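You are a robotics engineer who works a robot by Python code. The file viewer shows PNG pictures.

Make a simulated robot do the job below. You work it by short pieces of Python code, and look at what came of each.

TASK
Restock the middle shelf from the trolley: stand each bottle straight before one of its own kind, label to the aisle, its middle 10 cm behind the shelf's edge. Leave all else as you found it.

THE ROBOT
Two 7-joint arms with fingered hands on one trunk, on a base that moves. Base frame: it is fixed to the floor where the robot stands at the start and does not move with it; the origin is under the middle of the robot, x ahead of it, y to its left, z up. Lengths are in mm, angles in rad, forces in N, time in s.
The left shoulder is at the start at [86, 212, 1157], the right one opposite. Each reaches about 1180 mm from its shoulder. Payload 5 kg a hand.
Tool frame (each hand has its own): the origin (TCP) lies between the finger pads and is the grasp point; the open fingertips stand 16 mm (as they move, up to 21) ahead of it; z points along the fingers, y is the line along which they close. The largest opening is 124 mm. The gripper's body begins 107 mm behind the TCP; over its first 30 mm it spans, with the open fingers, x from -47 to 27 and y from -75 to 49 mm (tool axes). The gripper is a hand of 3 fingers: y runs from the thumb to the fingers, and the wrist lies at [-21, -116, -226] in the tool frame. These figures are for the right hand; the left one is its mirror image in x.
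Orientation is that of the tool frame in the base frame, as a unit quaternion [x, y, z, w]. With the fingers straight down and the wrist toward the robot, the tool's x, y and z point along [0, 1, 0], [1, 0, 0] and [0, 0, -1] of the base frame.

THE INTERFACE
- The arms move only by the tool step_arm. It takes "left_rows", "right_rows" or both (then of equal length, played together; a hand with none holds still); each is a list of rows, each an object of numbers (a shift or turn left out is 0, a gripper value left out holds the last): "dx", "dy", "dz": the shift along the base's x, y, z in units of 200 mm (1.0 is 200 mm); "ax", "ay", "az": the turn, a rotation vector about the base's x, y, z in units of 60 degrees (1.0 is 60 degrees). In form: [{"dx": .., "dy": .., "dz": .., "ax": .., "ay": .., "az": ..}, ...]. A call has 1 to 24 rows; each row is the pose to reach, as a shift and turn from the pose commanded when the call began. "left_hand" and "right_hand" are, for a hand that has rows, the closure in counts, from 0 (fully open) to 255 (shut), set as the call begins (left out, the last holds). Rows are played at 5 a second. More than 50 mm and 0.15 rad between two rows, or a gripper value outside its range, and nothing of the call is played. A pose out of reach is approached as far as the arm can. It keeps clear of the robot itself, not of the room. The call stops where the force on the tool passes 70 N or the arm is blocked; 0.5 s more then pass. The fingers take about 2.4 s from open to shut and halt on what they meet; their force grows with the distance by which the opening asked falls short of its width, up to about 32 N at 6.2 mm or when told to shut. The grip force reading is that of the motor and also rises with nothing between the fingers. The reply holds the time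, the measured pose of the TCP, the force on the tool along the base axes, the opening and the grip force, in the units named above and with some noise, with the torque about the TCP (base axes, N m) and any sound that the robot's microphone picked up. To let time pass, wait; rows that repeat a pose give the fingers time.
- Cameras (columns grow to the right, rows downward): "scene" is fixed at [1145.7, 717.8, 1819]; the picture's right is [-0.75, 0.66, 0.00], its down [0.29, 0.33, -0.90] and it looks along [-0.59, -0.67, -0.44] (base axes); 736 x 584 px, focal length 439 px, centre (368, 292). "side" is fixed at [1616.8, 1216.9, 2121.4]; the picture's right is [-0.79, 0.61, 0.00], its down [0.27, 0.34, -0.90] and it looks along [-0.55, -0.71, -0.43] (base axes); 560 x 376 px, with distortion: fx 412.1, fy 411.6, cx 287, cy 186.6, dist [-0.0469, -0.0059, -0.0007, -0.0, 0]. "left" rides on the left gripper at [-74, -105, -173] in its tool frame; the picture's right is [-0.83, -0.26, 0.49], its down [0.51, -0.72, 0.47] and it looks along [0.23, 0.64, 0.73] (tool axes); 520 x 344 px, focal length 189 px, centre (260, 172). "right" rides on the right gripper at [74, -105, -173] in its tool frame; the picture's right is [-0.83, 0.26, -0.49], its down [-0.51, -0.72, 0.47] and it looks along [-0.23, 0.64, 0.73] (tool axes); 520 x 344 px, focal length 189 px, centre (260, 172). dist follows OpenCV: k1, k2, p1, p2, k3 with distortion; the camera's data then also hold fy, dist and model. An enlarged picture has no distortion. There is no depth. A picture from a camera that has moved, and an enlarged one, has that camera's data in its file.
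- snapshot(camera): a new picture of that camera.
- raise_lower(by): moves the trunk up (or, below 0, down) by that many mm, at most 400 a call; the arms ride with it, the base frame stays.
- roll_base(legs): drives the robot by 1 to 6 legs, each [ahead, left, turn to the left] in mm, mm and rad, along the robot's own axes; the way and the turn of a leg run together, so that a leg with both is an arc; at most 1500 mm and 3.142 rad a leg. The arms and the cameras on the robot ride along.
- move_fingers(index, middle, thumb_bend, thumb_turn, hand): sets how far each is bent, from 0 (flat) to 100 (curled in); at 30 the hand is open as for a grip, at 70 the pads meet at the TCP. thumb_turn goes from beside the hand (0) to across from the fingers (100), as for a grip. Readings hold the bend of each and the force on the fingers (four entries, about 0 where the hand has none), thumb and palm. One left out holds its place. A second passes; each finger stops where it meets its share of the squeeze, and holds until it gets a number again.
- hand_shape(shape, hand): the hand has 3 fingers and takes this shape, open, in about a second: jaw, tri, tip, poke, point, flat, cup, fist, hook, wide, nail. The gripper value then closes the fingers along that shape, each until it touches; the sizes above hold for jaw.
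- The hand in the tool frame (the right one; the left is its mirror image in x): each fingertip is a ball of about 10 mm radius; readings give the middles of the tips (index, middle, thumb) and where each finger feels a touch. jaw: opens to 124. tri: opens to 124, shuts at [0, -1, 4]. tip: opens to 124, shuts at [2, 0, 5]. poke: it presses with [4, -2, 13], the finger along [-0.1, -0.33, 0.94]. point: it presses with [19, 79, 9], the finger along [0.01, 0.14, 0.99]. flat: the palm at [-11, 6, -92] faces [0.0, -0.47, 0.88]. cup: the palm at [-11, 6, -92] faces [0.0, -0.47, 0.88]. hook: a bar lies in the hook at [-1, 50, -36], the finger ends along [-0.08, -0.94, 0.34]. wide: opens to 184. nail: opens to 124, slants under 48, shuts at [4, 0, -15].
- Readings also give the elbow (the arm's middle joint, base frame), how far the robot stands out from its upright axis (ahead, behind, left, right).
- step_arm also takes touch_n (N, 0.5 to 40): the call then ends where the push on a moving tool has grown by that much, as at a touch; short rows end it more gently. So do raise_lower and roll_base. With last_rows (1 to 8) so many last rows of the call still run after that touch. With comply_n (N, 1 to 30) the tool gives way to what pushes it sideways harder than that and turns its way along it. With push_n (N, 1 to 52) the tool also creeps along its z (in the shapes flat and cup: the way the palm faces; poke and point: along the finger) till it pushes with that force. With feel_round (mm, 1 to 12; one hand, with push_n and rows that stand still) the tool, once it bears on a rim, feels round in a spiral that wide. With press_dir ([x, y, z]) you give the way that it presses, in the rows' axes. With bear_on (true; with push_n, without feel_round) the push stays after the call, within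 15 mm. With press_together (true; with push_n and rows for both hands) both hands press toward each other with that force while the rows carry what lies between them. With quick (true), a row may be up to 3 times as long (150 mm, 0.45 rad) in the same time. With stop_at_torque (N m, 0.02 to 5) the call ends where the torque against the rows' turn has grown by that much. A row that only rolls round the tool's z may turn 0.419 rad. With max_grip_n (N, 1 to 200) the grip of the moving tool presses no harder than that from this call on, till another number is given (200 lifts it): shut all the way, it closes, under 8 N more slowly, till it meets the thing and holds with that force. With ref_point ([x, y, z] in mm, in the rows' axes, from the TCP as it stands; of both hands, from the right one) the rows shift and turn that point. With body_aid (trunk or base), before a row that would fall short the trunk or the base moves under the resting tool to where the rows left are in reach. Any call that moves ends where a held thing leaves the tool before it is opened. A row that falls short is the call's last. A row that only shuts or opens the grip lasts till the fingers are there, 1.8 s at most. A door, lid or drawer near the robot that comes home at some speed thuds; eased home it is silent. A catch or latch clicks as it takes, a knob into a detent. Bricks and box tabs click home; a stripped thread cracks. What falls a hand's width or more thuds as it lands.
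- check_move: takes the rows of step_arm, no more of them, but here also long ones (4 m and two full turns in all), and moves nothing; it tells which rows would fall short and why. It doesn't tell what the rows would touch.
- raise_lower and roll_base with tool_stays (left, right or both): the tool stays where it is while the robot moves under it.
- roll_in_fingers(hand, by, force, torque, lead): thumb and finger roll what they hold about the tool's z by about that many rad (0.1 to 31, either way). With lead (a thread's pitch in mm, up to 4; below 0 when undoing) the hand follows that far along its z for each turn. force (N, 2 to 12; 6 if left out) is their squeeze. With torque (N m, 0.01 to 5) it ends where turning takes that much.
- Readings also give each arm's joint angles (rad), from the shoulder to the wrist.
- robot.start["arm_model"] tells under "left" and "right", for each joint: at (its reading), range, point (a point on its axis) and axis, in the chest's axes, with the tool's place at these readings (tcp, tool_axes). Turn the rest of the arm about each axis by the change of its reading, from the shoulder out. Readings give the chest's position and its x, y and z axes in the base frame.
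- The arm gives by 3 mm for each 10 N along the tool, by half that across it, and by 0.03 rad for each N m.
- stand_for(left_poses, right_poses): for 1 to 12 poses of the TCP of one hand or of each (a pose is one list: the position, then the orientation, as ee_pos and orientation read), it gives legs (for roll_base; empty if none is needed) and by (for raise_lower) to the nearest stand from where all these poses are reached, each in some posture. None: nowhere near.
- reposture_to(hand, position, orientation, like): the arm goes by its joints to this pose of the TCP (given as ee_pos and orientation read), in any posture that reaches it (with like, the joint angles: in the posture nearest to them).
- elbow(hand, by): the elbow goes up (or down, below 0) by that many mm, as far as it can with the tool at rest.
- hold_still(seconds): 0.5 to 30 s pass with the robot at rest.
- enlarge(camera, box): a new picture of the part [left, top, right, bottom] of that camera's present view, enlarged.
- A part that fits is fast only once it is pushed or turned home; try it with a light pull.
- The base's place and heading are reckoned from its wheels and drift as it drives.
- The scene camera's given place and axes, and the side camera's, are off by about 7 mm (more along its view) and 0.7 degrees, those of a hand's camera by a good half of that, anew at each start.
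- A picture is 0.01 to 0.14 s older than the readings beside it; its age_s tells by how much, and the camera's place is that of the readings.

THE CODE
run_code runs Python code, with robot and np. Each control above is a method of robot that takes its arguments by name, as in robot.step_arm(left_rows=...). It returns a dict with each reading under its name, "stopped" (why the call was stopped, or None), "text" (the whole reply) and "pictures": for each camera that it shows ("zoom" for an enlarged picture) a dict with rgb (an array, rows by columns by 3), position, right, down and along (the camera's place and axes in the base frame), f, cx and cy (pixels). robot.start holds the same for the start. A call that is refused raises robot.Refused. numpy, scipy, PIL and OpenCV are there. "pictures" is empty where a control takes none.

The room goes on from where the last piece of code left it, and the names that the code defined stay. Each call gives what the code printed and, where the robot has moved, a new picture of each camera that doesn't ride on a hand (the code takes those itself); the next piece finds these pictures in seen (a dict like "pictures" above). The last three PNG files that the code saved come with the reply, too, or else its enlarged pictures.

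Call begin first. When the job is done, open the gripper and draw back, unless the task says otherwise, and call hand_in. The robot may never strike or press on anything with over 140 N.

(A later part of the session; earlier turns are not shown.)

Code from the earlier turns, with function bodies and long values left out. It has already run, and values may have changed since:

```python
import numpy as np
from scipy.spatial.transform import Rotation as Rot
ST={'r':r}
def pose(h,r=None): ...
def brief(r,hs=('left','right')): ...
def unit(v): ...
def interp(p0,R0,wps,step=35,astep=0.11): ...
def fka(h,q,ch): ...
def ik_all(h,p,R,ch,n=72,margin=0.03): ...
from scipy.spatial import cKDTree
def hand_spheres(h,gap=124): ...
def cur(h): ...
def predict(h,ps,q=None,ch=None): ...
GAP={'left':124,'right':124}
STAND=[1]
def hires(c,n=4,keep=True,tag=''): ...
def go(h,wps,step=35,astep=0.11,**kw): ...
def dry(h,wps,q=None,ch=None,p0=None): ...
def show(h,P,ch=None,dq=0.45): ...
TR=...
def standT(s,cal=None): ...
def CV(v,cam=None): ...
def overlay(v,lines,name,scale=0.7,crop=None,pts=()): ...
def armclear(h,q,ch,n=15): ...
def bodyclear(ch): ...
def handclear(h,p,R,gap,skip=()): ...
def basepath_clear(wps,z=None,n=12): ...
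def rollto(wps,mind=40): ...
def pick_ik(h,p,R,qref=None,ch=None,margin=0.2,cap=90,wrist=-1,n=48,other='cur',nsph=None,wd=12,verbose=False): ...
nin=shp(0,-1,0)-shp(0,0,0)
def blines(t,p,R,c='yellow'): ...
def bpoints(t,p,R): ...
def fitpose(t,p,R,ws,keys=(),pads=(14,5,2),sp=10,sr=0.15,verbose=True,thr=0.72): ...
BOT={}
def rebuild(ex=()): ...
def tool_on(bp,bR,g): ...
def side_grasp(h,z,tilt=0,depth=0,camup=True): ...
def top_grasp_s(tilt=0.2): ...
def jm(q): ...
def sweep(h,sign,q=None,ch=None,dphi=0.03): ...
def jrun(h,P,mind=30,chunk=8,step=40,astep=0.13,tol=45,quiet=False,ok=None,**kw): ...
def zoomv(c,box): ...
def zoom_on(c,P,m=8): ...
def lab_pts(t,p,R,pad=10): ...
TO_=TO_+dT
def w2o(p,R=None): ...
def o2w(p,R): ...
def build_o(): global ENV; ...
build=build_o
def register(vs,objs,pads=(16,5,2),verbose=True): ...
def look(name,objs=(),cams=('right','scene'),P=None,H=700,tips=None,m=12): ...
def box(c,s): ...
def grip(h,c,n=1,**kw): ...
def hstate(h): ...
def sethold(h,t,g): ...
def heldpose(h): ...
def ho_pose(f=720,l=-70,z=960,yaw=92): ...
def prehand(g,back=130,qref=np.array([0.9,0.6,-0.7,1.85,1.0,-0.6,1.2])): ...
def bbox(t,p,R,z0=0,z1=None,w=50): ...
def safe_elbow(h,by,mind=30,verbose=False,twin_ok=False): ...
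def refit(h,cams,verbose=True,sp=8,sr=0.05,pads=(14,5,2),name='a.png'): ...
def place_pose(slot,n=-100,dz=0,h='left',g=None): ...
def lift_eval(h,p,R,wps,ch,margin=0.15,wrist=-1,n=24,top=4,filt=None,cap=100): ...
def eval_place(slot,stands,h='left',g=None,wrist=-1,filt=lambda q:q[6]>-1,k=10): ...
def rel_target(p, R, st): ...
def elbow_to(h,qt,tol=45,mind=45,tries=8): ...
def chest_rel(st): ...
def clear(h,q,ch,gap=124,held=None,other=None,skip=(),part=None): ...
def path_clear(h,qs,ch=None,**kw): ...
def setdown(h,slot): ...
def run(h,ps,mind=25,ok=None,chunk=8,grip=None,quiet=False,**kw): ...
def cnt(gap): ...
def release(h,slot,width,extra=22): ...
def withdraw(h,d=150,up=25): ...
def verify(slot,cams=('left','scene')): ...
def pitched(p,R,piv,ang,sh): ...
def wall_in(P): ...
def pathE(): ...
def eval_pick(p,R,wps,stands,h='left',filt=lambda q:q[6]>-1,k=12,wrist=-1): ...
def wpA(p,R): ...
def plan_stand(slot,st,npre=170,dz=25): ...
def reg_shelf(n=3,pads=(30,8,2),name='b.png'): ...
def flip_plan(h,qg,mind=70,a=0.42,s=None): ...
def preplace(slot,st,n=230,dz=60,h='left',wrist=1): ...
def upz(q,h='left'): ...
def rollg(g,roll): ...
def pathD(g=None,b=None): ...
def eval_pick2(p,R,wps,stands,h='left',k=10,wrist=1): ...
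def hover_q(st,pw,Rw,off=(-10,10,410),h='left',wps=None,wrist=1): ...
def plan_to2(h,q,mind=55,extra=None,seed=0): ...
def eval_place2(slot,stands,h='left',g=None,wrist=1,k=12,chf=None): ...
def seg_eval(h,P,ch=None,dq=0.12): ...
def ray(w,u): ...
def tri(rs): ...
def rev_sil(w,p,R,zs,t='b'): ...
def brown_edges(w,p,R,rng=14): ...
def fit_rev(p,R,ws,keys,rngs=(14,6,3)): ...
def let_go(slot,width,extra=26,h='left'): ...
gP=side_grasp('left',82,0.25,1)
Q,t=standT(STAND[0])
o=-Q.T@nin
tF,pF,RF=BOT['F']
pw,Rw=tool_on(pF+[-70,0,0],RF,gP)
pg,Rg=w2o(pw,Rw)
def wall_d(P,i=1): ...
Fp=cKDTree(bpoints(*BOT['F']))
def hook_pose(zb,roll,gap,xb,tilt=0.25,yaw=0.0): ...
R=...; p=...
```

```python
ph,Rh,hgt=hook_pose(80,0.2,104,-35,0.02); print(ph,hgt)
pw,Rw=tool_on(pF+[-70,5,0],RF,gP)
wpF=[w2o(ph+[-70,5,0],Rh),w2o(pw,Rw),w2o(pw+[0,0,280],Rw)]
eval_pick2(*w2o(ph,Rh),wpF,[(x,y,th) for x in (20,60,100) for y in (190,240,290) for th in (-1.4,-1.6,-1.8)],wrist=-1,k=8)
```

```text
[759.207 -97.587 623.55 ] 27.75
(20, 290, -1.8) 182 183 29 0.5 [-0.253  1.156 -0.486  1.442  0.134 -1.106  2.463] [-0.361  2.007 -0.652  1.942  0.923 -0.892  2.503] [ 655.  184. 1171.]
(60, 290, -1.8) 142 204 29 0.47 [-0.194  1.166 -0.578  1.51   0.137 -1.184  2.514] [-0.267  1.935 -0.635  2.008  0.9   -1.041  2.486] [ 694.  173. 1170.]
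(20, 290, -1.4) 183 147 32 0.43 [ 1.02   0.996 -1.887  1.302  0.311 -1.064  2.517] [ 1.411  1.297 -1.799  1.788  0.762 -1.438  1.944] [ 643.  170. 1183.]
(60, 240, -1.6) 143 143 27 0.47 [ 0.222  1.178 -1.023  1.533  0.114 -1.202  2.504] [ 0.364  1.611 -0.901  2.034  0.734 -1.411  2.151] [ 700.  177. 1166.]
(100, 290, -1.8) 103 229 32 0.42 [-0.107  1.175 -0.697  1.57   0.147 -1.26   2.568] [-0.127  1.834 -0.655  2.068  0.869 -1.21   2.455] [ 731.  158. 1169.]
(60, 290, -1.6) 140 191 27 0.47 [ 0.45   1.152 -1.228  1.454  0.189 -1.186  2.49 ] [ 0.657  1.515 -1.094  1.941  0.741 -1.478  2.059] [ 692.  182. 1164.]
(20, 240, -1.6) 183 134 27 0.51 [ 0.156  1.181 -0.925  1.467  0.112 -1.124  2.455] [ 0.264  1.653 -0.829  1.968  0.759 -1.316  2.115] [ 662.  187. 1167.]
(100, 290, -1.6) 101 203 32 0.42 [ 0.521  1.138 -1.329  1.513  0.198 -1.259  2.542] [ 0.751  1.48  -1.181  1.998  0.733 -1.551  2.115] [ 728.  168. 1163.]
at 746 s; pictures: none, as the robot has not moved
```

```python
st=(60,240,-1.6); ch=chest_rel(st)
for roll,tilt in ((0.2,0.02),(0.12,0.02),(0.12,0.25),(0.2,0.25)):
    ph,Rh,hgt=hook_pose(80,roll,104,-35,tilt)
    for sh in (0,-55):
        L=[(armclear('left',q,ch,14),q) for q in ik_all('left',*w2o(ph+[sh,0,0],Rh),ch,72,0.25) if q[5]<-0.2 and q[1]<1.6]; L.sort(key=lambda a:-a[0])
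        for c,q in L[:1]+L[3:4]: print(roll,tilt,sh,round(c),q,fka('left',q,ch)['E'].round(),{k:v for k,v in clear('left',q,ch,104).items() if v[0]<110})
```

```text
0.2 0.02 0 99 [ 0.693  1.219 -1.659  1.533  0.221 -1.17   2.704] [ 704.  111. 1205.] {'trolley': (99, 10), 'hand:trolley': (7, 27)}
0.2 0.02 0 41 [ 0.222  1.178 -1.023  1.533  0.114 -1.202  2.504] [ 700.  177. 1166.] {'trolley': (41, 7), 'hand:trolley': (7, 27)}
0.2 0.02 -55 54 [ 0.646  1.187 -1.597  1.614  0.204 -1.285  2.711] [ 698.  110. 1189.] {'trolley': (54, 13), 'hand:trolley': (18, 22)}
0.2 0.02 -55 26 [ 0.202  1.137 -1.     1.614  0.084 -1.314  2.51 ] [ 691.  179. 1148.] {'trolley': (26, 7), 'hand:trolley': (18, 22)}
0.12 0.02 0 115 [ 0.873  1.247 -1.874  1.551  0.294 -1.066  2.728] [ 710.   96. 1231.] {'hand:trolley': (6, 28)}
0.12 0.02 0 70 [ 0.322  1.237 -1.158  1.551  0.209 -1.113  2.52 ] [ 711.  164. 1193.] {'trolley': (70, 7), 'hand:trolley': (6, 28)}
0.12 0.02 -55 71 [ 0.807  1.222 -1.788  1.636  0.276 -1.183  2.737] [ 705.   97. 1216.] {'trolley': (71, 13), 'hand:trolley': (28, 22)}
0.12 0.02 -55 54 [ 0.286  1.199 -1.112  1.636  0.178 -1.228  2.531] [ 703.  167. 1176.] {'trolley': (54, 7), 'hand:trolley': (28, 22)}
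0.12 0.25 0 112 [ 0.911  1.198 -1.837  1.491  0.525 -1.179  2.431] [ 699.   75. 1220.] {'hand:trolley': (5, 28)}
0.12 0.25 0 111 [ 1.176  1.148 -2.213  1.491  0.602 -1.113  2.544] [ 689.   32. 1243.] {'hand:trolley': (5, 28)}
0.12 0.25 -55 65 [ 0.852  1.173 -1.754  1.575  0.496 -1.291  2.465] [ 694.   75. 1206.] {'trolley': (65, 13), 'hand:trolley': (30, 22)}
0.12 0.25 -55 64 [ 0.545  1.17  -1.343  1.575  0.408 -1.347  2.346] [ 695.  119. 1177.] {'trolley': (64, 13), 'hand:trolley': (30, 22)}
0.2 0.25 0 96 [ 0.754  1.17  -1.644  1.473  0.433 -1.281  2.431] [ 693.   88. 1194.] {'trolley': (96, 13), 'hand:trolley': (6, 27)}
0.2 0.25 0 95 [ 1.024  1.14  -2.025  1.473  0.523 -1.225  2.545] [ 687.   46. 1218.] {'trolley': (95, 13), 'hand:trolley': (6, 27)}
0.2 0.25 -55 48 [ 0.846  1.133 -1.771  1.553  0.457 -1.366  2.518] [ 684.   66. 1192.] {'trolley': (48, 13), 'hand:trolley': (17, 14)}
0.2 0.25 -55 48 [ 0.568  1.134 -1.389  1.553  0.358 -1.416  2.4  ] [ 686.  110. 1164.] {'trolley': (48, 13), 'hand:trolley': (17, 14)}
at 746 s; pictures: none, as the robot has not moved
```

```python
ph,Rh,hgt=hook_pose(80,0.12,104,-34,0.08)
pw,Rw=tool_on(pF+[-48,5,0],RF,gP)
wpF=[w2o(ph+[-48,5,0],Rh),w2o(pw,Rw),w2o(pw+[0,0,280],Rw)]
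out=[]
for st in [(x,y,th) for x in (-20,40,90) for y in (190,260,330) for th in (-1.35,-1.6)]:
    ch=chest_rel(st); bc=bodyclear(ch); rc=min(v[0] for kk,v in clear('right',cur('right'),ch,GAP['right']).items())
    if bc<100 or rc<70: continue
    best=None
    for q in ik_all('left',*w2o(ph,Rh),ch,72,0.3):
        if q[5]>-0.2 or q[1]>1.5 or armclear('left',q,ch,14)<70: continue
        qs,e=predict('left',interp(*w2o(ph,Rh),wpF,50,0.15),q,ch)
        if e>0.01: continue
        m=min(armclear('left',x,ch,14) for x in qs+[q]); j=min(jm(x) for x in qs+[q]); s=min(m,90)+200*min(j,0.5)
        if best is None or s>best[0]: best=(s,st,round(bc),rc,round(m),round(j,2),q,qs[-1],fka('left',q,ch)['E'].round())
    if best: out.append(best)
out.sort(key=lambda a:-a[0])
for a in out[:8]: print(*a[1:])
```

```text
(90, 330, -1.35) 125 203 71 0.5 [ 1.19   0.85  -2.048  1.311  0.515 -1.106  2.443] [ 1.586  1.107 -1.996  1.747  0.839 -1.456  2.031] [ 690.  162. 1192.]
(40, 260, -1.6) 161 158 69 0.53 [ 0.463  1.224 -1.271  1.478  0.306 -1.105  2.429] [ 0.653  1.6   -1.155  1.928  0.753 -1.362  2.053] [ 687.  160. 1194.]
(40, 260, -1.35) 163 129 69 0.52 [ 1.097  0.995 -1.956  1.377  0.408 -1.065  2.431] [ 1.48   1.283 -1.886  1.821  0.754 -1.425  1.955] [ 671.  159. 1198.]
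(40, 330, -1.6) 164 226 68 0.5 [ 0.871  1.149 -1.708  1.348  0.45  -1.051  2.448] [ 1.178  1.48  -1.591  1.791  0.787 -1.408  1.974] [ 668.  154. 1202.]
(90, 260, -1.6) 112 171 74 0.46 [ 0.564  1.208 -1.406  1.558  0.308 -1.192  2.504] [ 0.785  1.562 -1.273  2.008  0.735 -1.459  2.119] [ 733.  143. 1193.]
(90, 330, -1.6) 115 229 67 0.49 [ 0.812  1.131 -1.618  1.431  0.414 -1.159  2.464] [ 1.092  1.447 -1.495  1.869  0.771 -1.496  2.044] [ 714.  157. 1189.]
(-20, 190, -1.6) 227 77 64 0.52 [ 0.115  1.284 -0.965  1.468  0.236 -0.99   2.432] [ 0.199  1.788 -0.928  1.931  0.77  -1.09   2.159] [ 641.  145. 1211.]
(40, 190, -1.6) 167 89 71 0.47 [ 0.063  1.251 -0.899  1.58   0.196 -1.12   2.446] [ 0.137  1.766 -0.843  2.045  0.74  -1.207  2.245] [ 696.  153. 1197.]
at 746 s; pictures: none, as the robot has not moved
```

```python
stF=(50,260,-1.55); ch=chest_rel(stF)
qh=pick_ik('left',*w2o(ph,Rh),qref=np.array([0.8,1.18,-1.65,1.47,0.38,-1.1,2.52]),ch=ch,nsph=14,other=None,wd=200,n=144,verbose=True)
qs,e=predict('left',interp(*w2o(ph,Rh),[w2o(ph+[-15,0,120],Rh),w2o(ph+[-30,-20,400],Rh)]),qh,ch); qhov=qs[-1]; print(e,qhov,path_clear('left',qs,ch,gap=104))
b=ST['r']['robot x, y, heading']
r=rollto([(-430,560,b[2]),(-430,560,-1.55)]); build()
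show('left',[cur('left'),qhov],dq=0.25)
```

```text
ik [ 0.789  1.192 -1.659  1.478  0.353 -1.101  2.499] clear 93 E [ 695.  140. 1206.]
8.735089541915515e-06 [ 1.147  1.672 -1.373  2.142  0.697 -1.549  2.056] {'trolley': (100, 10, 0), 'hand:trolley': (13, 28, 0)}
{'left': (133, 'hand:shelf', 27, [-430.0, 560.0, -1.55]), 'right': (115, 'furn', 7, [-541.55, 413.73, -1.0]), 'body': (376, [-541.55, 413.73, -1.0])}
stand 32 [-431.2, 561.6, -1.555]
[ 0.654  1.041 -0.663  2.147  0.26  -1.032  2.186] E [ 185.  412. 1162.] W [-111.   89. 1226.] p [-156. -136. 1117.] 138
[ 0.818  1.251 -0.899  2.146  0.406 -1.204  2.143] E [ 228.  437. 1251.] W [ -60.  102. 1229.] p [ -44.  -90. 1064.] 178
[ 0.983  1.462 -1.136  2.144  0.551 -1.377  2.099] E [ 254.  493. 1330.] W [  14.  133. 1234.] p [ 103.    1. 1035.] 284
[ 1.147  1.672 -1.373  2.142  0.697 -1.549  2.056] E [ 260.  574. 1388.] W [  99.  189. 1238.] p [ 237.  146. 1029.] 150
at 751 s; pictures: scene, side
```

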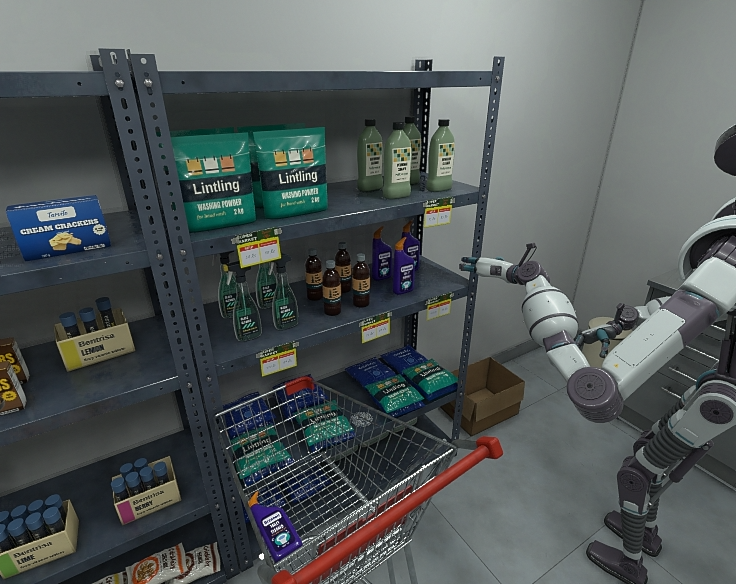

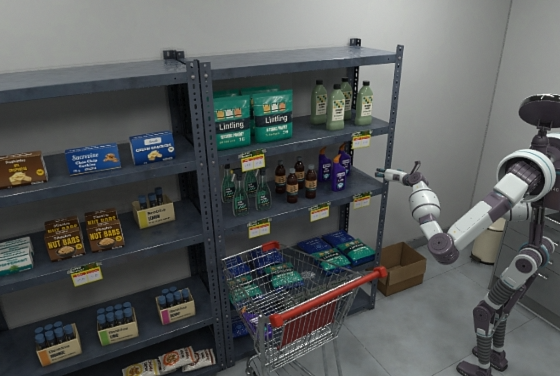

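```python
r=jrun('left',[cur('left'),qhov],mind=50,chunk=7)
r=grip('left',cnt(104),n=3); hstate('left')
b=ST['r']['robot x, y, heading']
r=rollto([(-280,320,b[2]),(50,265,b[2])]); build(); brief(r,('left',))
v=hires('left',3,keep=False); register([v],list(BOT.values()),pads=(30,8,2))
overlay(CV(v),[l for o in list(BOT.values()) for l in blines(*o)],'b.png',0.8)
pre=w2o(ph+[-15,0,70],Rh)
q1=dry('left',[pre]); q2=dry('left',[pre,w2o(ph,Rh),w2o(ph+[-48,5,0],Rh)])
```

```text
7/17 elbow 69->1 (True) dq 0.01
  12/17 elbow 9->9 (None) dq 0.26
  17/17 elbow 20->20 (None) dq 0.45
t 757.0 stopped None base [-431.3, 561.6, -1.555] chest [-431.7, 573.2, 1377.5] pitch 0.2
  left p [236.2, 146.0, 1026.6] q [0.751, 0.657, 0.035, 0.05] F [0.4, -0.7, 0.2] T [0.0, -0.02, 0.0] gap 111.3 ff [0.1, 0.0, 0.1, 0.0, 0.0, 0.0]
     j [0.7, 1.689, -0.967, 2.14, 0.721, -1.511, 2.101] elbow [257.8, 565.1, 1405.6]
left gap 103.3 grasp 0.2 ff [0.0, 0.1, 0.0, 0.1, 0.2, 0.0] tips [[-8.7, 60.8, 4.1], [14.5, 62.1, 5.9], [-0.3, -63.1, 4.3]] touch None F [-0.2, 0.0, 0.9] T [-0.01, -0.03, 0.02] stopped None
{'left': (102, 'hand:trolley', 22, [-160.0, 300.0, -1.56]), 'right': (122, 'hand:shelf', 19, [-190.0, 305.0, -1.56]), 'body': (151, [50.0, 265.0, -1.56])}
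stand 33 [48.8, 263.1, -1.565]
t 764.0 stopped None base [48.8, 263.1, -1.565] chest [46.1, 277.5, 1378.0] pitch 0.1
  left p [707.0, -158.0, 1025.3] q [0.756, 0.651, 0.035, 0.049] F [-0.1, -0.3, -0.7] T [0.03, 0.03, 0.0] gap 103.3 ff [0.1, 0.0, 0.1, 0.0, 0.1, 0.0]
     j [0.702, 1.689, -0.967, 2.142, 0.721, -1.513, 2.101] elbow [735.8, 257.9, 1408.9]
stand 33 [-6.273 10.08  41.482] dz -0.0 shift at objects [-1.1  0.2  0. ] [(233, 0.14)]
err 0.000 q [ 0.481  1.296 -1.193  1.661  0.334 -1.226  2.351] E [ 710.  195. 1226.] {'trolley': (85, 7, 9), 'hand:trolley': (29, 28, 9)}
err 0.000 q [ 0.454  1.167 -1.22   1.555  0.259 -1.223  2.406] E [ 685.  182. 1170.] {'trolley': (42, 7, 14), 'hand:trolley': (7, 28, 12)}
at 764 s; pictures: scene, side, b.png
```

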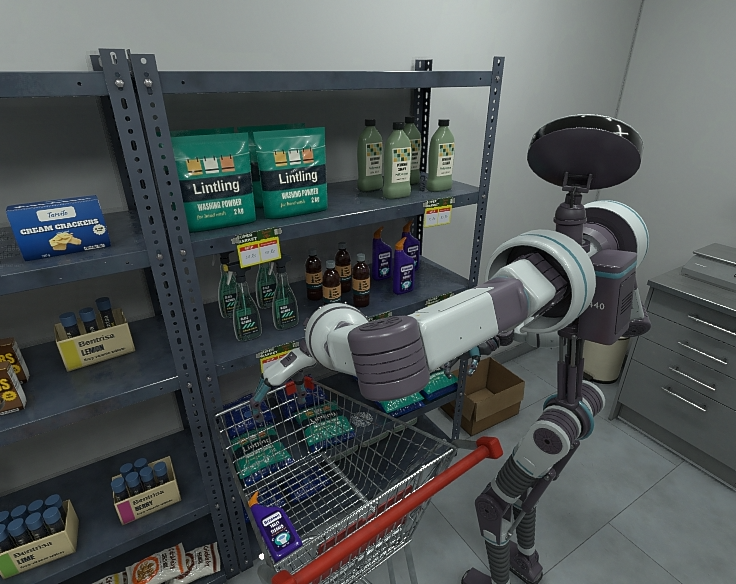

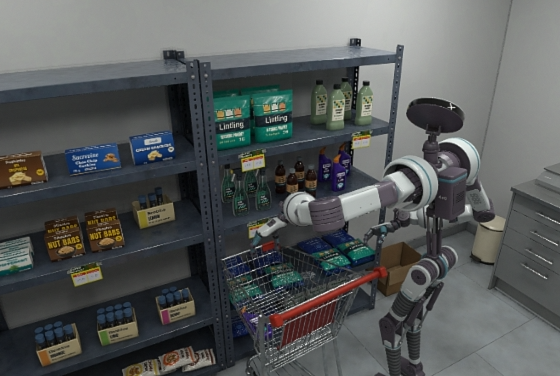

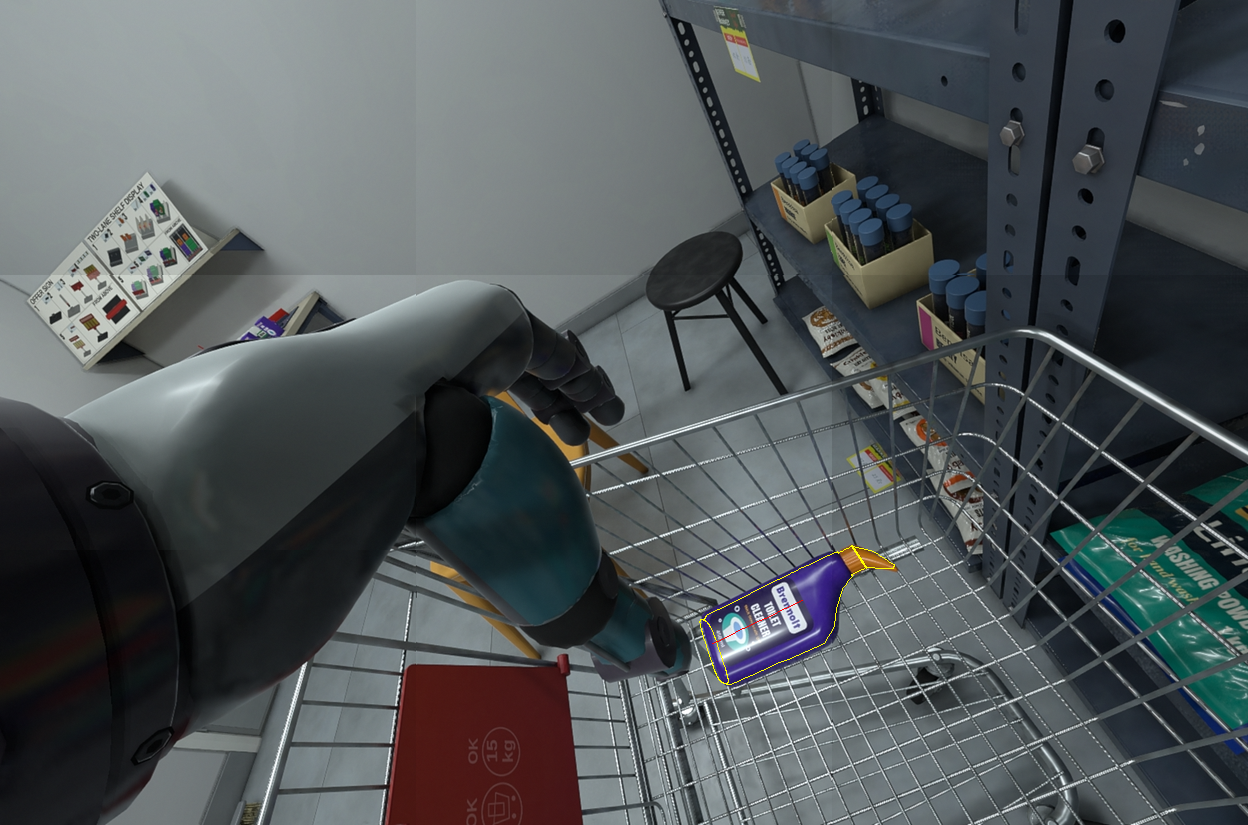

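```python
r=go('left',[w2o(ph+[-20,0,140],Rh)],step=30,chunk=5,mind=30)
print(safe_elbow('left',28,mind=45,verbose=True)); brief(ST['r'],('left',))
q2=dry('left',[w2o(ph+[-15,0,70],Rh),w2o(ph,Rh),w2o(ph+[-48,5,0],Rh),w2o(pw,Rw)])
```

```text
pred err 0.000 q [ 0.51   1.406 -1.168  1.811  0.397 -1.291  2.327] E [ 725.  208. 1276.] {'trolley': (118, 9, 8), 'hand:trolley': (41, 28, 8)}
t 766.7 stopped None base [48.4, 263.1, -1.565] chest [43.9, 278.7, 1378.5] pitch 0.1
  left p [726.8, -135.7, 767.7] q [0.753, 0.655, 0.036, 0.053] F [-0.6, -0.3, 0.0] T [0.0, 0.01, 0.01] gap 103.3 ff [0.1, 0.0, 0.0, 0.0, 0.1, 0.0]
     j [0.473, 1.4, -1.127, 1.81, 0.391, -1.295, 2.321] elbow [723.8, 212.5, 1272.9]
dir 1 33 to 20 hits 1 z [1273. 1282. 1290. 1297. 1304. 1312. 1321. 1331. 1345.] clear [116. 124. 130. 135. 136. 137.]
dir -1 128 to 121 hits 1 z [1273. 1263. 1251. 1234. 1210. 1178. 1137. 1093. 1049. 1009.  973.  943.  920.  905.  899.  900.  910.  927.  949.  976. 1007. 1040. 1075. 1110.
 1143. 1175. 1205. 1232. 1258. 1282. 1305. 1328.] clear [116. 106.  94.  78.  57.  25. -13. -51. -52. -39. -50. -58. -57. -69. -58. -60. -45. -28. -12.  -2.   9.  20.  33.  45.  56.  67.  78.  86.  91.
  96.  96.]
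elbow move refused
False
t 766.7 stopped None base [48.4, 263.1, -1.565] chest [43.9, 278.7, 1378.5] pitch 0.1
  left p [726.8, -135.7, 767.7] q [0.753, 0.655, 0.036, 0.053] F [-0.6, -0.3, 0.0] T [0.0, 0.01, 0.01] gap 103.3 ff [0.1, 0.0, 0.0, 0.0, 0.1, 0.0]
     j [0.473, 1.4, -1.127, 1.81, 0.391, -1.295, 2.321] elbow [723.8, 212.5, 1272.9]
err 0.000 q [ 0.5    1.109 -1.182  1.362  0.481 -1.15   2.087] E [ 670.  164. 1153.] {'trolley': (37, 7, 7), 'hand:trolley': (7, 28, 5)}
at 767 s; pictures: scene, side
```

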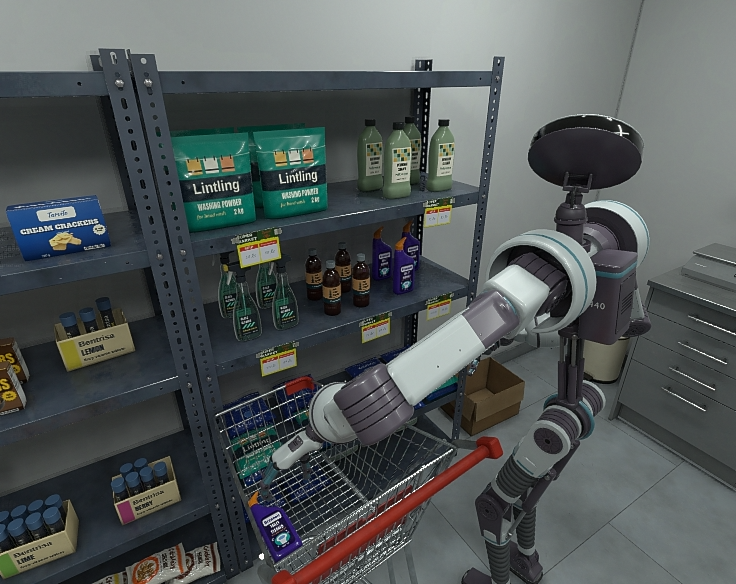

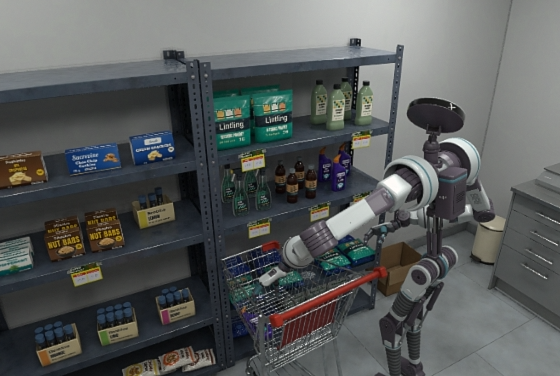

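```python
b=ST['r']['robot x, y, heading']
for st in [(b[0],b[1]-40,b[2]),(b[0]-30,b[1]-40,b[2]),(b[0]-40,b[1],b[2]),(b[0],b[1]-60,b[2])]:
    ch=chest_rel(st); print(np.round(st),basepath_clear([st]))
    dry('left',[w2o(ph+[-15,0,70],Rh),w2o(ph,Rh),w2o(ph+[-48,5,0],Rh),w2o(pw,Rw)],ch=ch)
```

```text
[ 48. 223.  -2.] {'left': (34, 'hand:trolley', 28, [48.4, 223.1, -1.56]), 'right': (113, 'hand:shelf', 14, [48.4, 223.1, -1.56]), 'body': (159, [48.4, 255.83, -1.56])}
err 0.000 q [ 0.451  1.162 -1.204  1.436  0.463 -1.135  2.16 ] E [ 682.  143. 1169.] {'trolley': (63, 7, 7), 'hand:trolley': (7, 28, 5)}
[ 18. 223.  -2.] {'left': (45, 'hand:trolley', 28, [45.67, 259.46, -1.56]), 'right': (106, 'hand:shelf', 14, [18.4, 223.1, -1.56]), 'body': (161, [45.67, 259.46, -1.56])}
err 0.000 q [ 0.454  1.172 -1.204  1.381  0.483 -1.081  2.123] E [ 654.  143. 1173.] {'trolley': (68, 13, 7), 'hand:trolley': (7, 28, 5)}
[  8. 263.  -2.] {'left': (47, 'hand:trolley', 28, [44.76, 263.1, -1.56]), 'right': (143, 'hand:shelf', 14, [8.4, 263.1, -1.56]), 'body': (162, [44.76, 263.1, -1.56])}
err 0.000 q [ 0.506  1.12  -1.182  1.286  0.509 -1.078  2.035] E [ 632.  164. 1158.] {'trolley': (46, 7, 7), 'hand:trolley': (7, 28, 5)}
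[ 48. 203.  -2.] {'left': (30, 'hand:trolley', 28, [48.4, 203.1, -1.56]), 'right': (94, 'hand:shelf', 14, [48.4, 203.1, -1.56]), 'body': (159, [48.4, 257.65, -1.56])}
err 0.000 q [ 0.427  1.186 -1.216  1.469  0.451 -1.127  2.196] E [ 687.  131. 1177.] {'trolley': (72, 13, 7), 'hand:trolley': (7, 28, 5)}
at 767 s; pictures: none, as the robot has not moved
```

```python
r=rollto([(b[0]-30,b[1]-45,b[2])]); build()
r=go('left',[w2o(ph+[-22,0,70],Rh)],step=20,chunk=5,mind=25)
v=hires('left',3,keep=False); register([v],list(BOT.values()),pads=(14,5,2))
ws=[zoom_on(c,lab_pts(*BOT['F'],pad=15),3) for c in ('left','scene')]
pf,Rf=fitpose(*BOT['F'],ws,sp=5,sr=0.04)
print((pf+Rf[:,2]*80-pF-RF[:,2]*80).round(1),np.degrees(Rot.from_matrix(Rf@RF.T).as_rotvec()))
TROL0=robot.enlarge(camera='scene',box=[200,370,520,584])['pictures']['zoom']['rgb'].copy()
ws=look('a.png',[BOT['F']],cams=('left','scene'),P=bbox(*BOT['F'],w=90),H=700,m=3,tips=('left',))
```

```text
{'left': (45, 'hand:trolley', 28, [45.67, 259.01, -1.56]), 'right': (102, 'hand:shelf', 14, [18.4, 218.1, -1.56]), 'body': (161, [45.67, 259.01, -1.56])}
stand 34 [12.9, 223.6, -1.566]
pred err 0.000 q [ 0.394  1.361 -1.18   1.69   0.311 -1.166  2.409] E [ 688.  173. 1250.] {'trolley': (103, 13, 3), 'hand:trolley': (35, 28, 4)}
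t 769.9 stopped None base [12.9, 223.5, -1.566] chest [13.5, 234.6, 1378.4] pitch 0.0
  left p [727.3, -138.9, 698.1] q [0.754, 0.654, 0.036, 0.049] F [0.2, -0.6, -0.1] T [0.03, 0.05, -0.04] gap 103.3 ff [0.0, 0.0, 0.1, 0.1, 0.0, 0.0]
     j [0.382, 1.356, -1.162, 1.679, 0.316, -1.162, 2.396] elbow [685.5, 173.9, 1247.3]
stand 34 [-3.979  5.684 43.222] dz -0.3 shift at objects [ 1.1 -1.6  0. ] [(221, 0.13)]
p base [794.  -19.4 595.6] up [-0.113 -0.99   0.088] front [0.01  0.088 0.996] n [(221, 0.12), (269, 0.13)] keys []
[-0.1 -0.  -0.3] [ 0.333  0.218 -0.161]
at 770 s; pictures: scene, side, a.png
```

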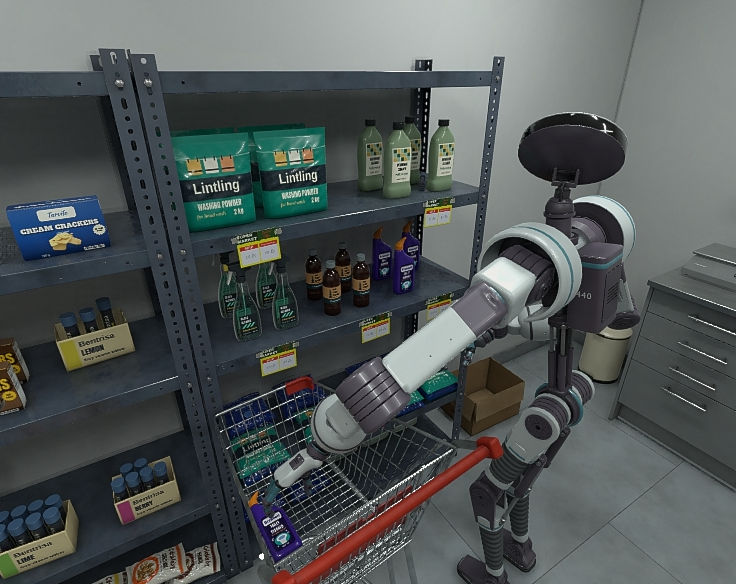

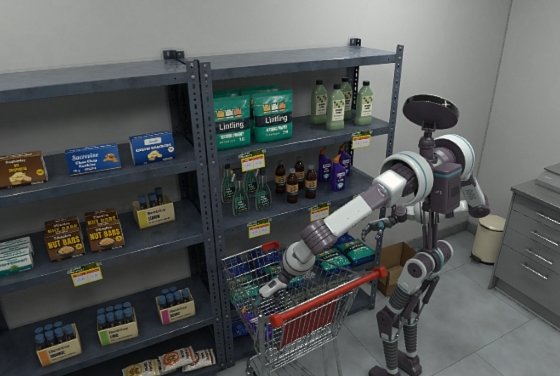

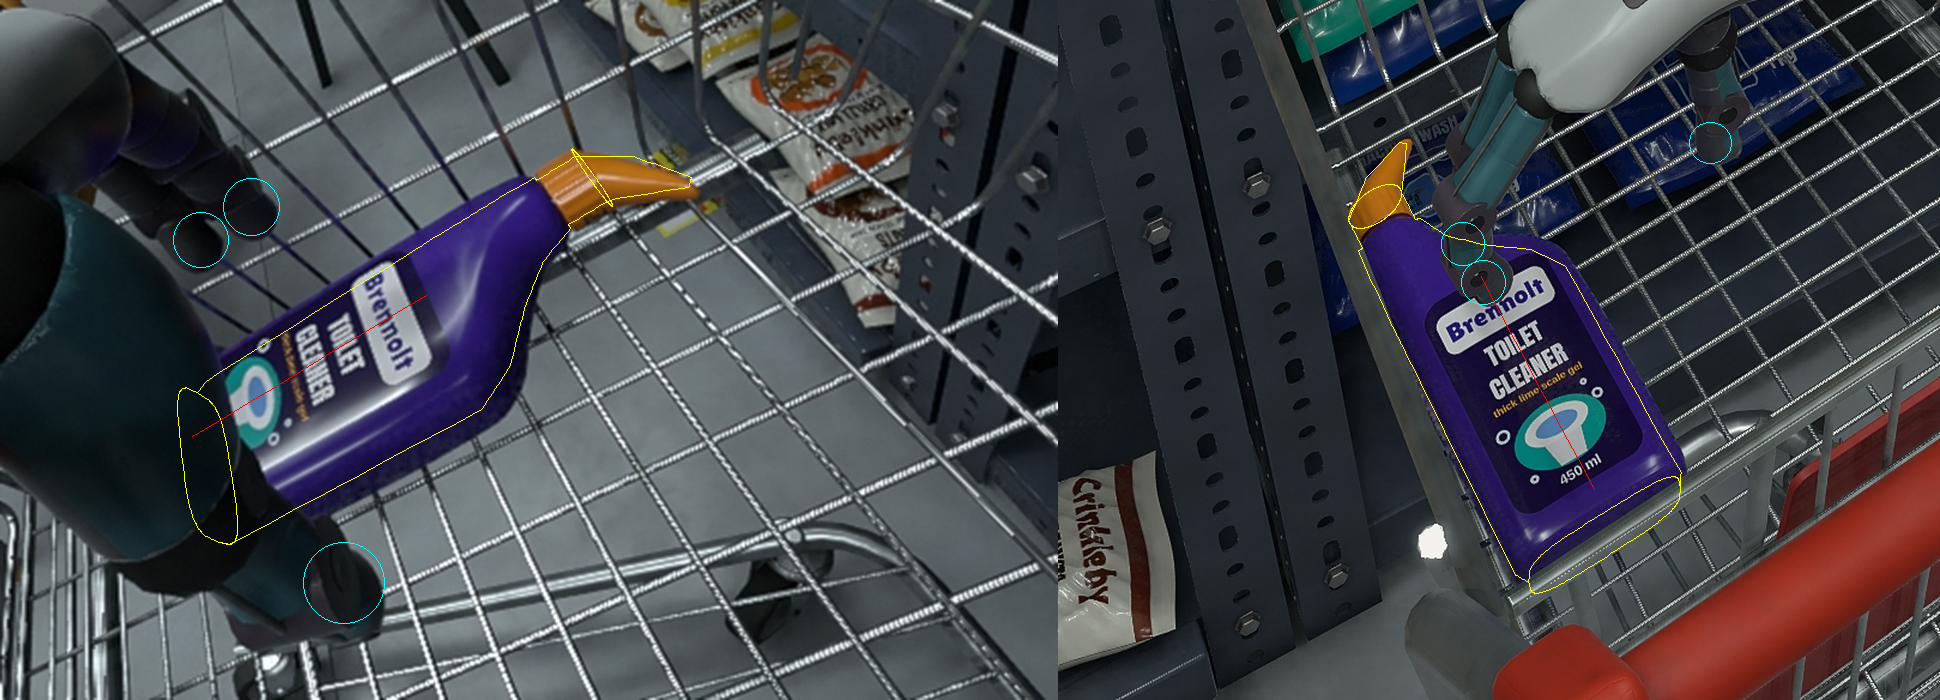

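```python
okF={'hand:trolley':-3}
r=go('left',[w2o(ph+[-12,0,16],Rh)],step=15,ok=okF,quiet=True,mind=40)
r=go('left',[w2o(ph+[1,0,8],Rh)],step=2,ok=okF,quiet=True,mind=40,touch_n=2.5); print(r['stopped']); print(o2w(*pose('left'))[0]-ph); hstate('left')
if not r['stopped']:
    r=go('left',[w2o(ph+[1,0,-8],Rh)],step=1,ok=okF,quiet=True,mind=40,touch_n=4,chunk=24); print(o2w(*pose('left'))[0]-ph); hstate('left')
ws=look('a.png',[BOT['F']],cams=('left','scene'),P=bbox(*BOT['F'],w=90),H=700,m=3,tips=('left',))
```

```text
None
[-1.111  1.788  9.012]
left gap 103.3 grasp 0.1 ff [0.0, 0.0, 0.0, 0.0, 0.0, 0.0] tips [[-8.3, 61.8, 4.8], [14.5, 62.1, 5.9], [-0.3, -63.1, 4.3]] touch None F [-0.5, 0.0, -0.8] T [-0.01, -0.04, -0.01] stopped None
TOUCH at [748.8, -134.9, 627.1] F [-0.1, 1.0, 1.1] stopped in row 17 (l of 18 rows left 0
[ 1.764  0.11  -2.088]
left gap 102.9 grasp 0.0 ff [1.5, 0.0, 0.1, 0.1, 0.1, 0.0] tips [[-8.3, 61.9, 5.7], [14.5, 62.1, 5.9], [-0.3, -63.1, 4.3]] touch [[-9.2, 58.9, 13.2], None, None] F [-0.1, 1.0, 1.1] T [-0.04, -0.1, 0.01] stopped stopped in row 17 (left hand): the force on the tool changed by as much as was asked; the commanded pose now lies on the row's line, as far along as the tool got
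at 777 s; pictures: scene, side, a.png
```

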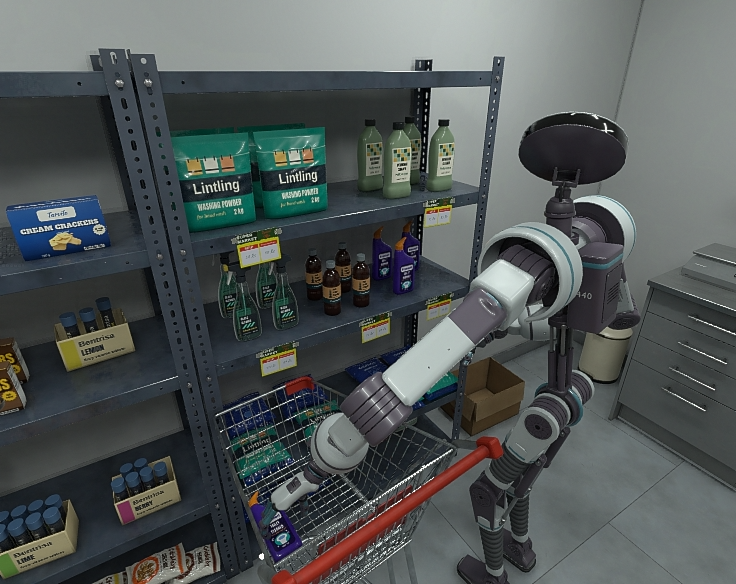

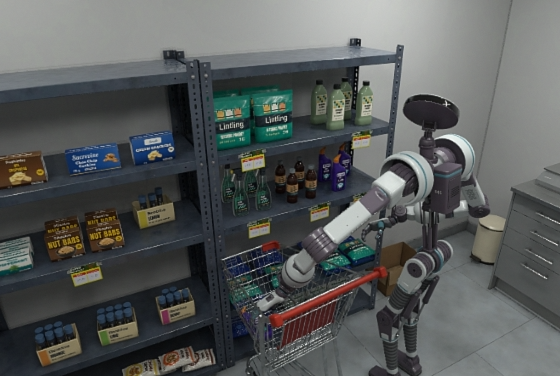

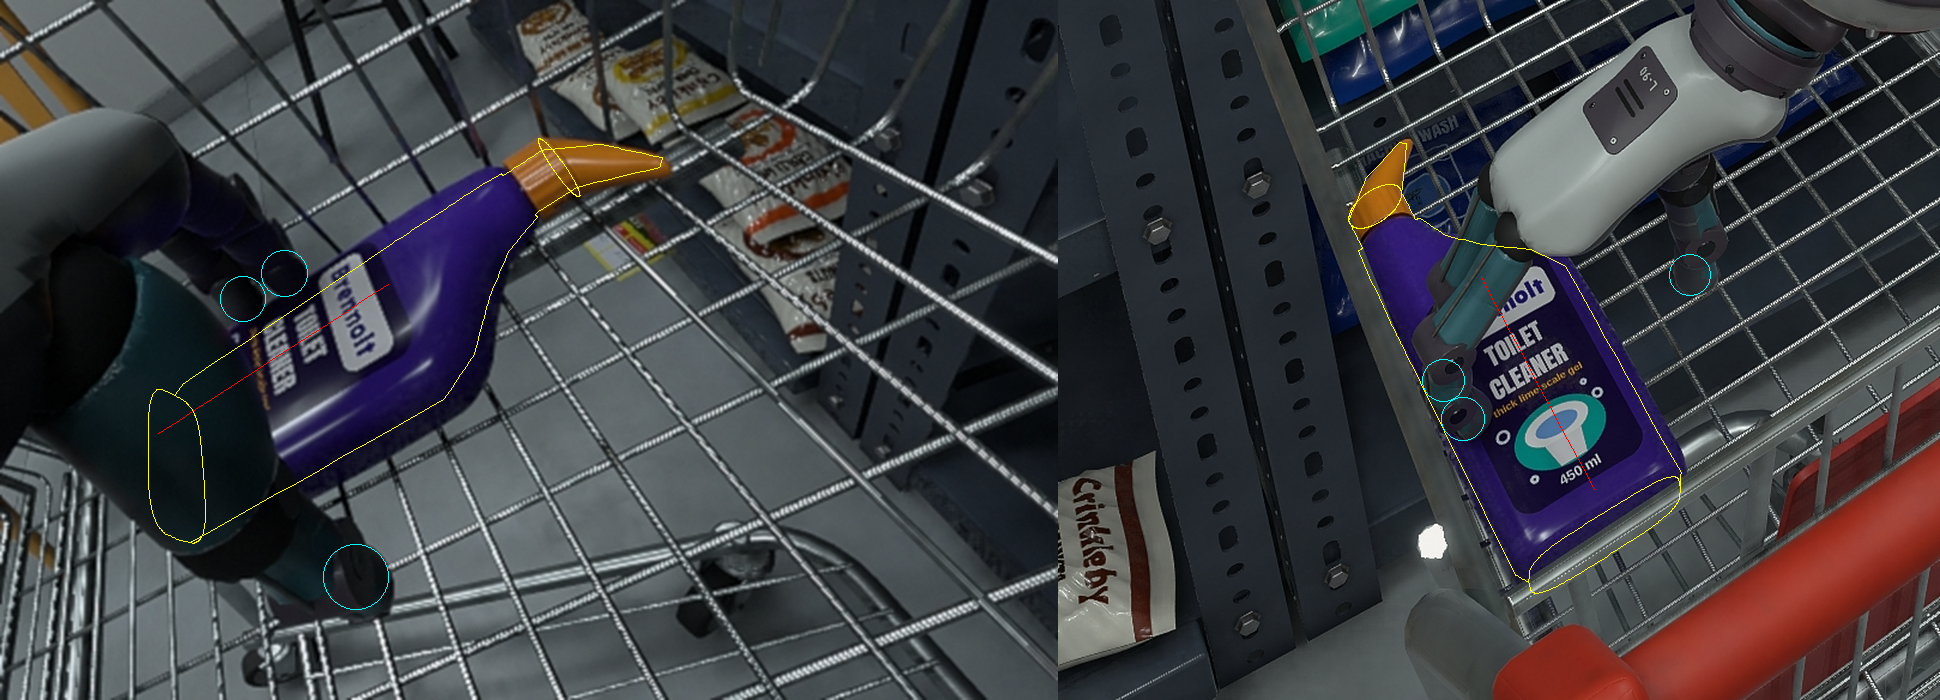

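```python
p,R=o2w(*pose('left')); dirn=unit(RF[:,0]*[1,1,0]); print(dirn)
r=go('left',[w2o(p+dirn*25,R)],step=2.5,ok=okF,quiet=True,mind=40,push_n=6,press_dir=[0,0,-1],chunk=24); hstate('left'); print(o2w(*pose('left'))[0]-p)
ws=look('a.png',[BOT['F']],cams=('left','scene'),P=bbox(*BOT['F'],w=90),H=700,m=3,tips=('left',))
```

```text
[-0.994  0.11  -0.   ]
left gap 103.2 grasp 0.1 ff [1.6, 7.1, 0.1, 0.1, 0.0, 0.0] tips [[-8.1, 61.2, 5.0], [15.7, 61.7, 3.9], [-0.3, -63.1, 4.3]] touch [[-9.0, 58.4, 12.6], [10.8, 63.9, 16.3], None] F [3.8, 0.9, 8.4] T [-0.02, -0.52, 0.02] stopped None
[-22.587   1.525  -0.6  ]
at 780 s; pictures: scene, side, a.png
```

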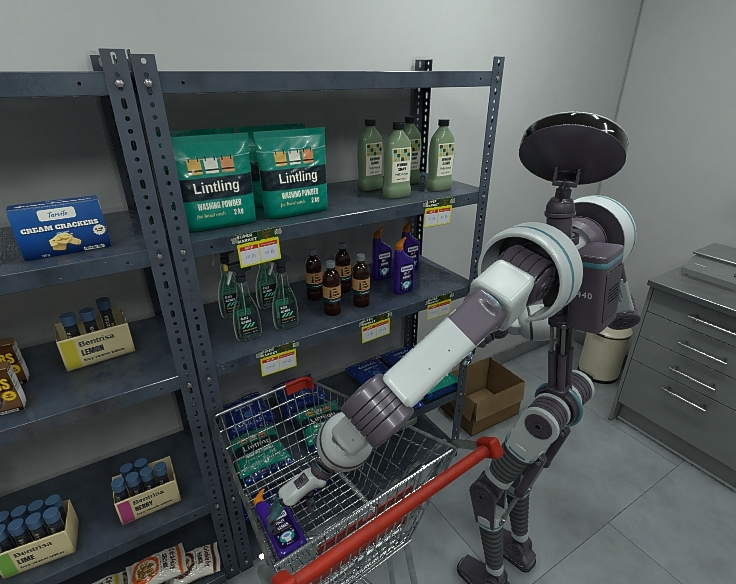

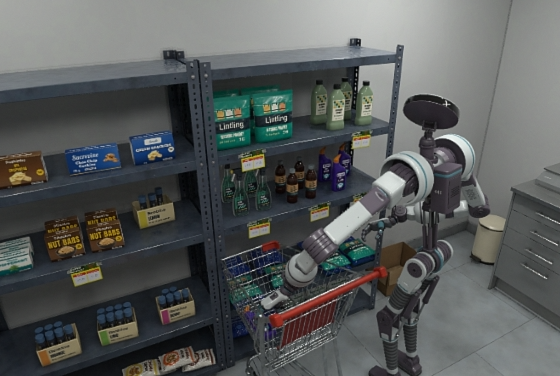

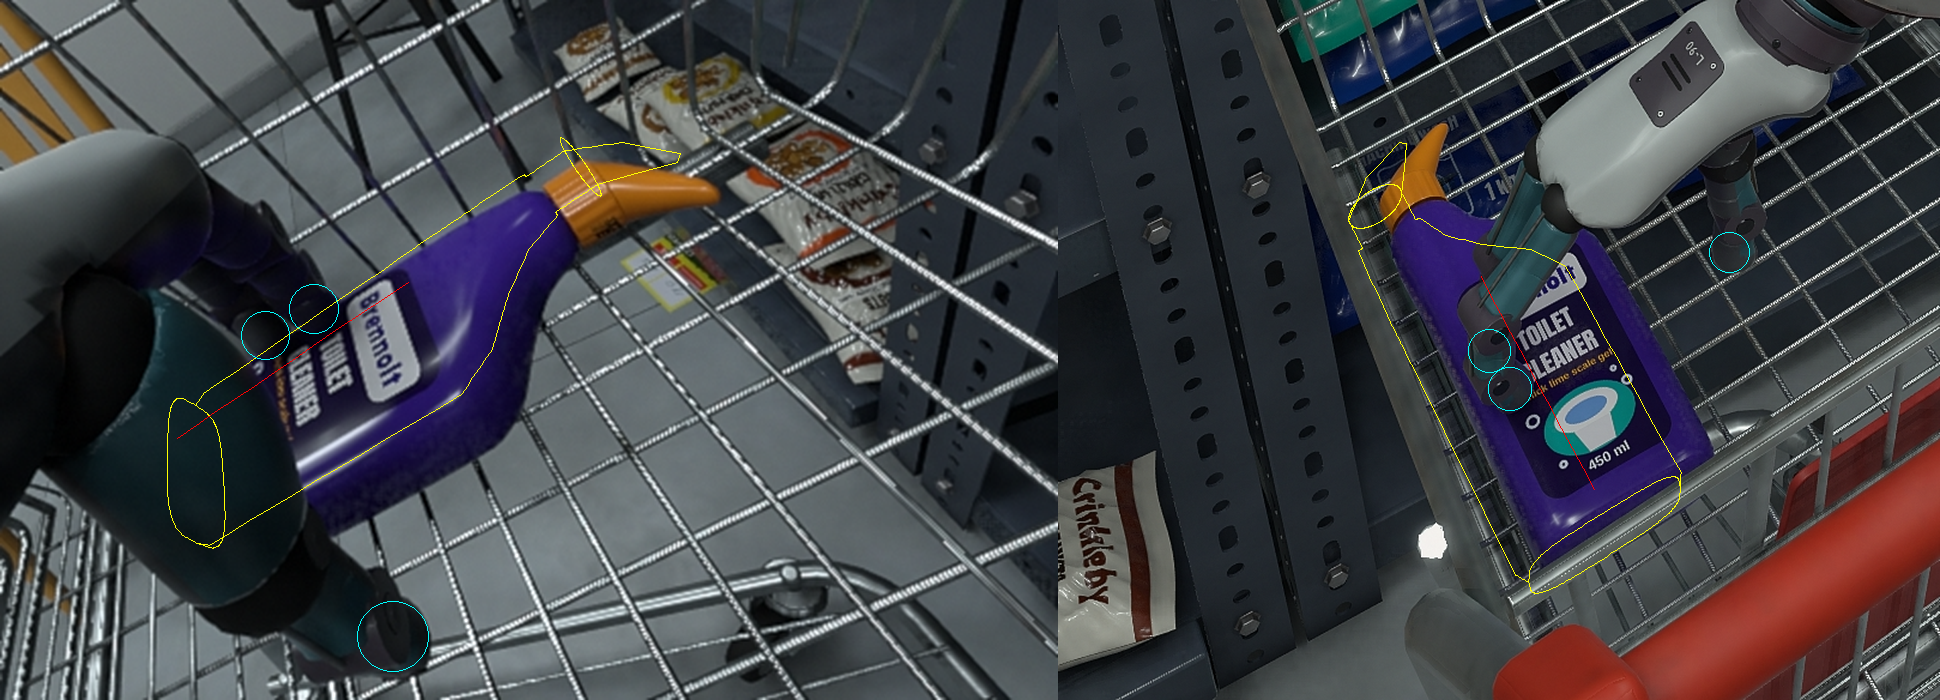

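```python
p,R=o2w(*pose('left'))
r=go('left',[w2o(p+dirn*30,Rh)],step=2.5,ok=okF,quiet=True,mind=40,push_n=5,press_dir=[0,0,-1],chunk=24); hstate('left'); print(o2w(*pose('left'))[0]-p)
p,R=o2w(*pose('left'))
r=go('left',[w2o(p+[2,0,8],Rh),w2o(p+[10,0,60],Rh)],step=8,ok=okF,quiet=True,mind=40)
ws=[zoom_on(c,bbox('p',pF+dirn*45,RF,w=60),3) for c in ('left','scene')]
pf,Rf=fitpose('p',pF+dirn*45,RF,ws,sp=15,sr=0.1,pads=(30,14,5,2))
BOT['F']=('p',pf,Rf); print(wall_in(bpoints(*BOT['F'])))
pw,Rw=tool_on(pf,Rf,gP); print([round(handclear('left',*w2o(pw,Rw),g)) for g in (98,104)], (wall_d(hand_spheres('left',104)[:,:3]@Rw.T+pw)-hand_spheres('left',104)[:,3]).min())
dry('left',[w2o(pw-Rw[:,2]*45,Rw),w2o(pw,Rw),w2o(pw+[0,0,280],Rw)])
ws=look('a.png',[BOT['F']],cams=('left','scene'),P=bbox(*BOT['F'],w=90),H=700,m=3,tips=('left',))
```

```text
left gap 102.6 grasp 0.0 ff [0.1, 5.4, 0.0, 0.0, 0.1, 0.1] tips [[-8.1, 61.2, 5.0], [16.1, 61.0, 4.2], [-0.3, -63.1, 4.3]] touch [None, [10.2, 61.6, 16.4], None] F [1.1, 0.7, 5.0] T [-0.02, -0.37, 0.01] stopped None
[-29.932   4.711   5.1  ]
p base [780.8 -17.4 594.3] up [-0.137 -0.986  0.091] front [0.01  0.091 0.996] n [(237, 0.13), (246, 0.13)] keys []
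[ 51.  19. 154. 231.]
[-8, -10] -12.715034846092317
err 0.000 q [ 0.508  1.651 -1.064  1.871  0.746 -1.218  1.976] E [ 705.  206. 1388.] {'trolley': (72, 7, 4), 'hand:trolley': (-10, 28, 4)}
at 786 s; pictures: scene, side, a.png
```

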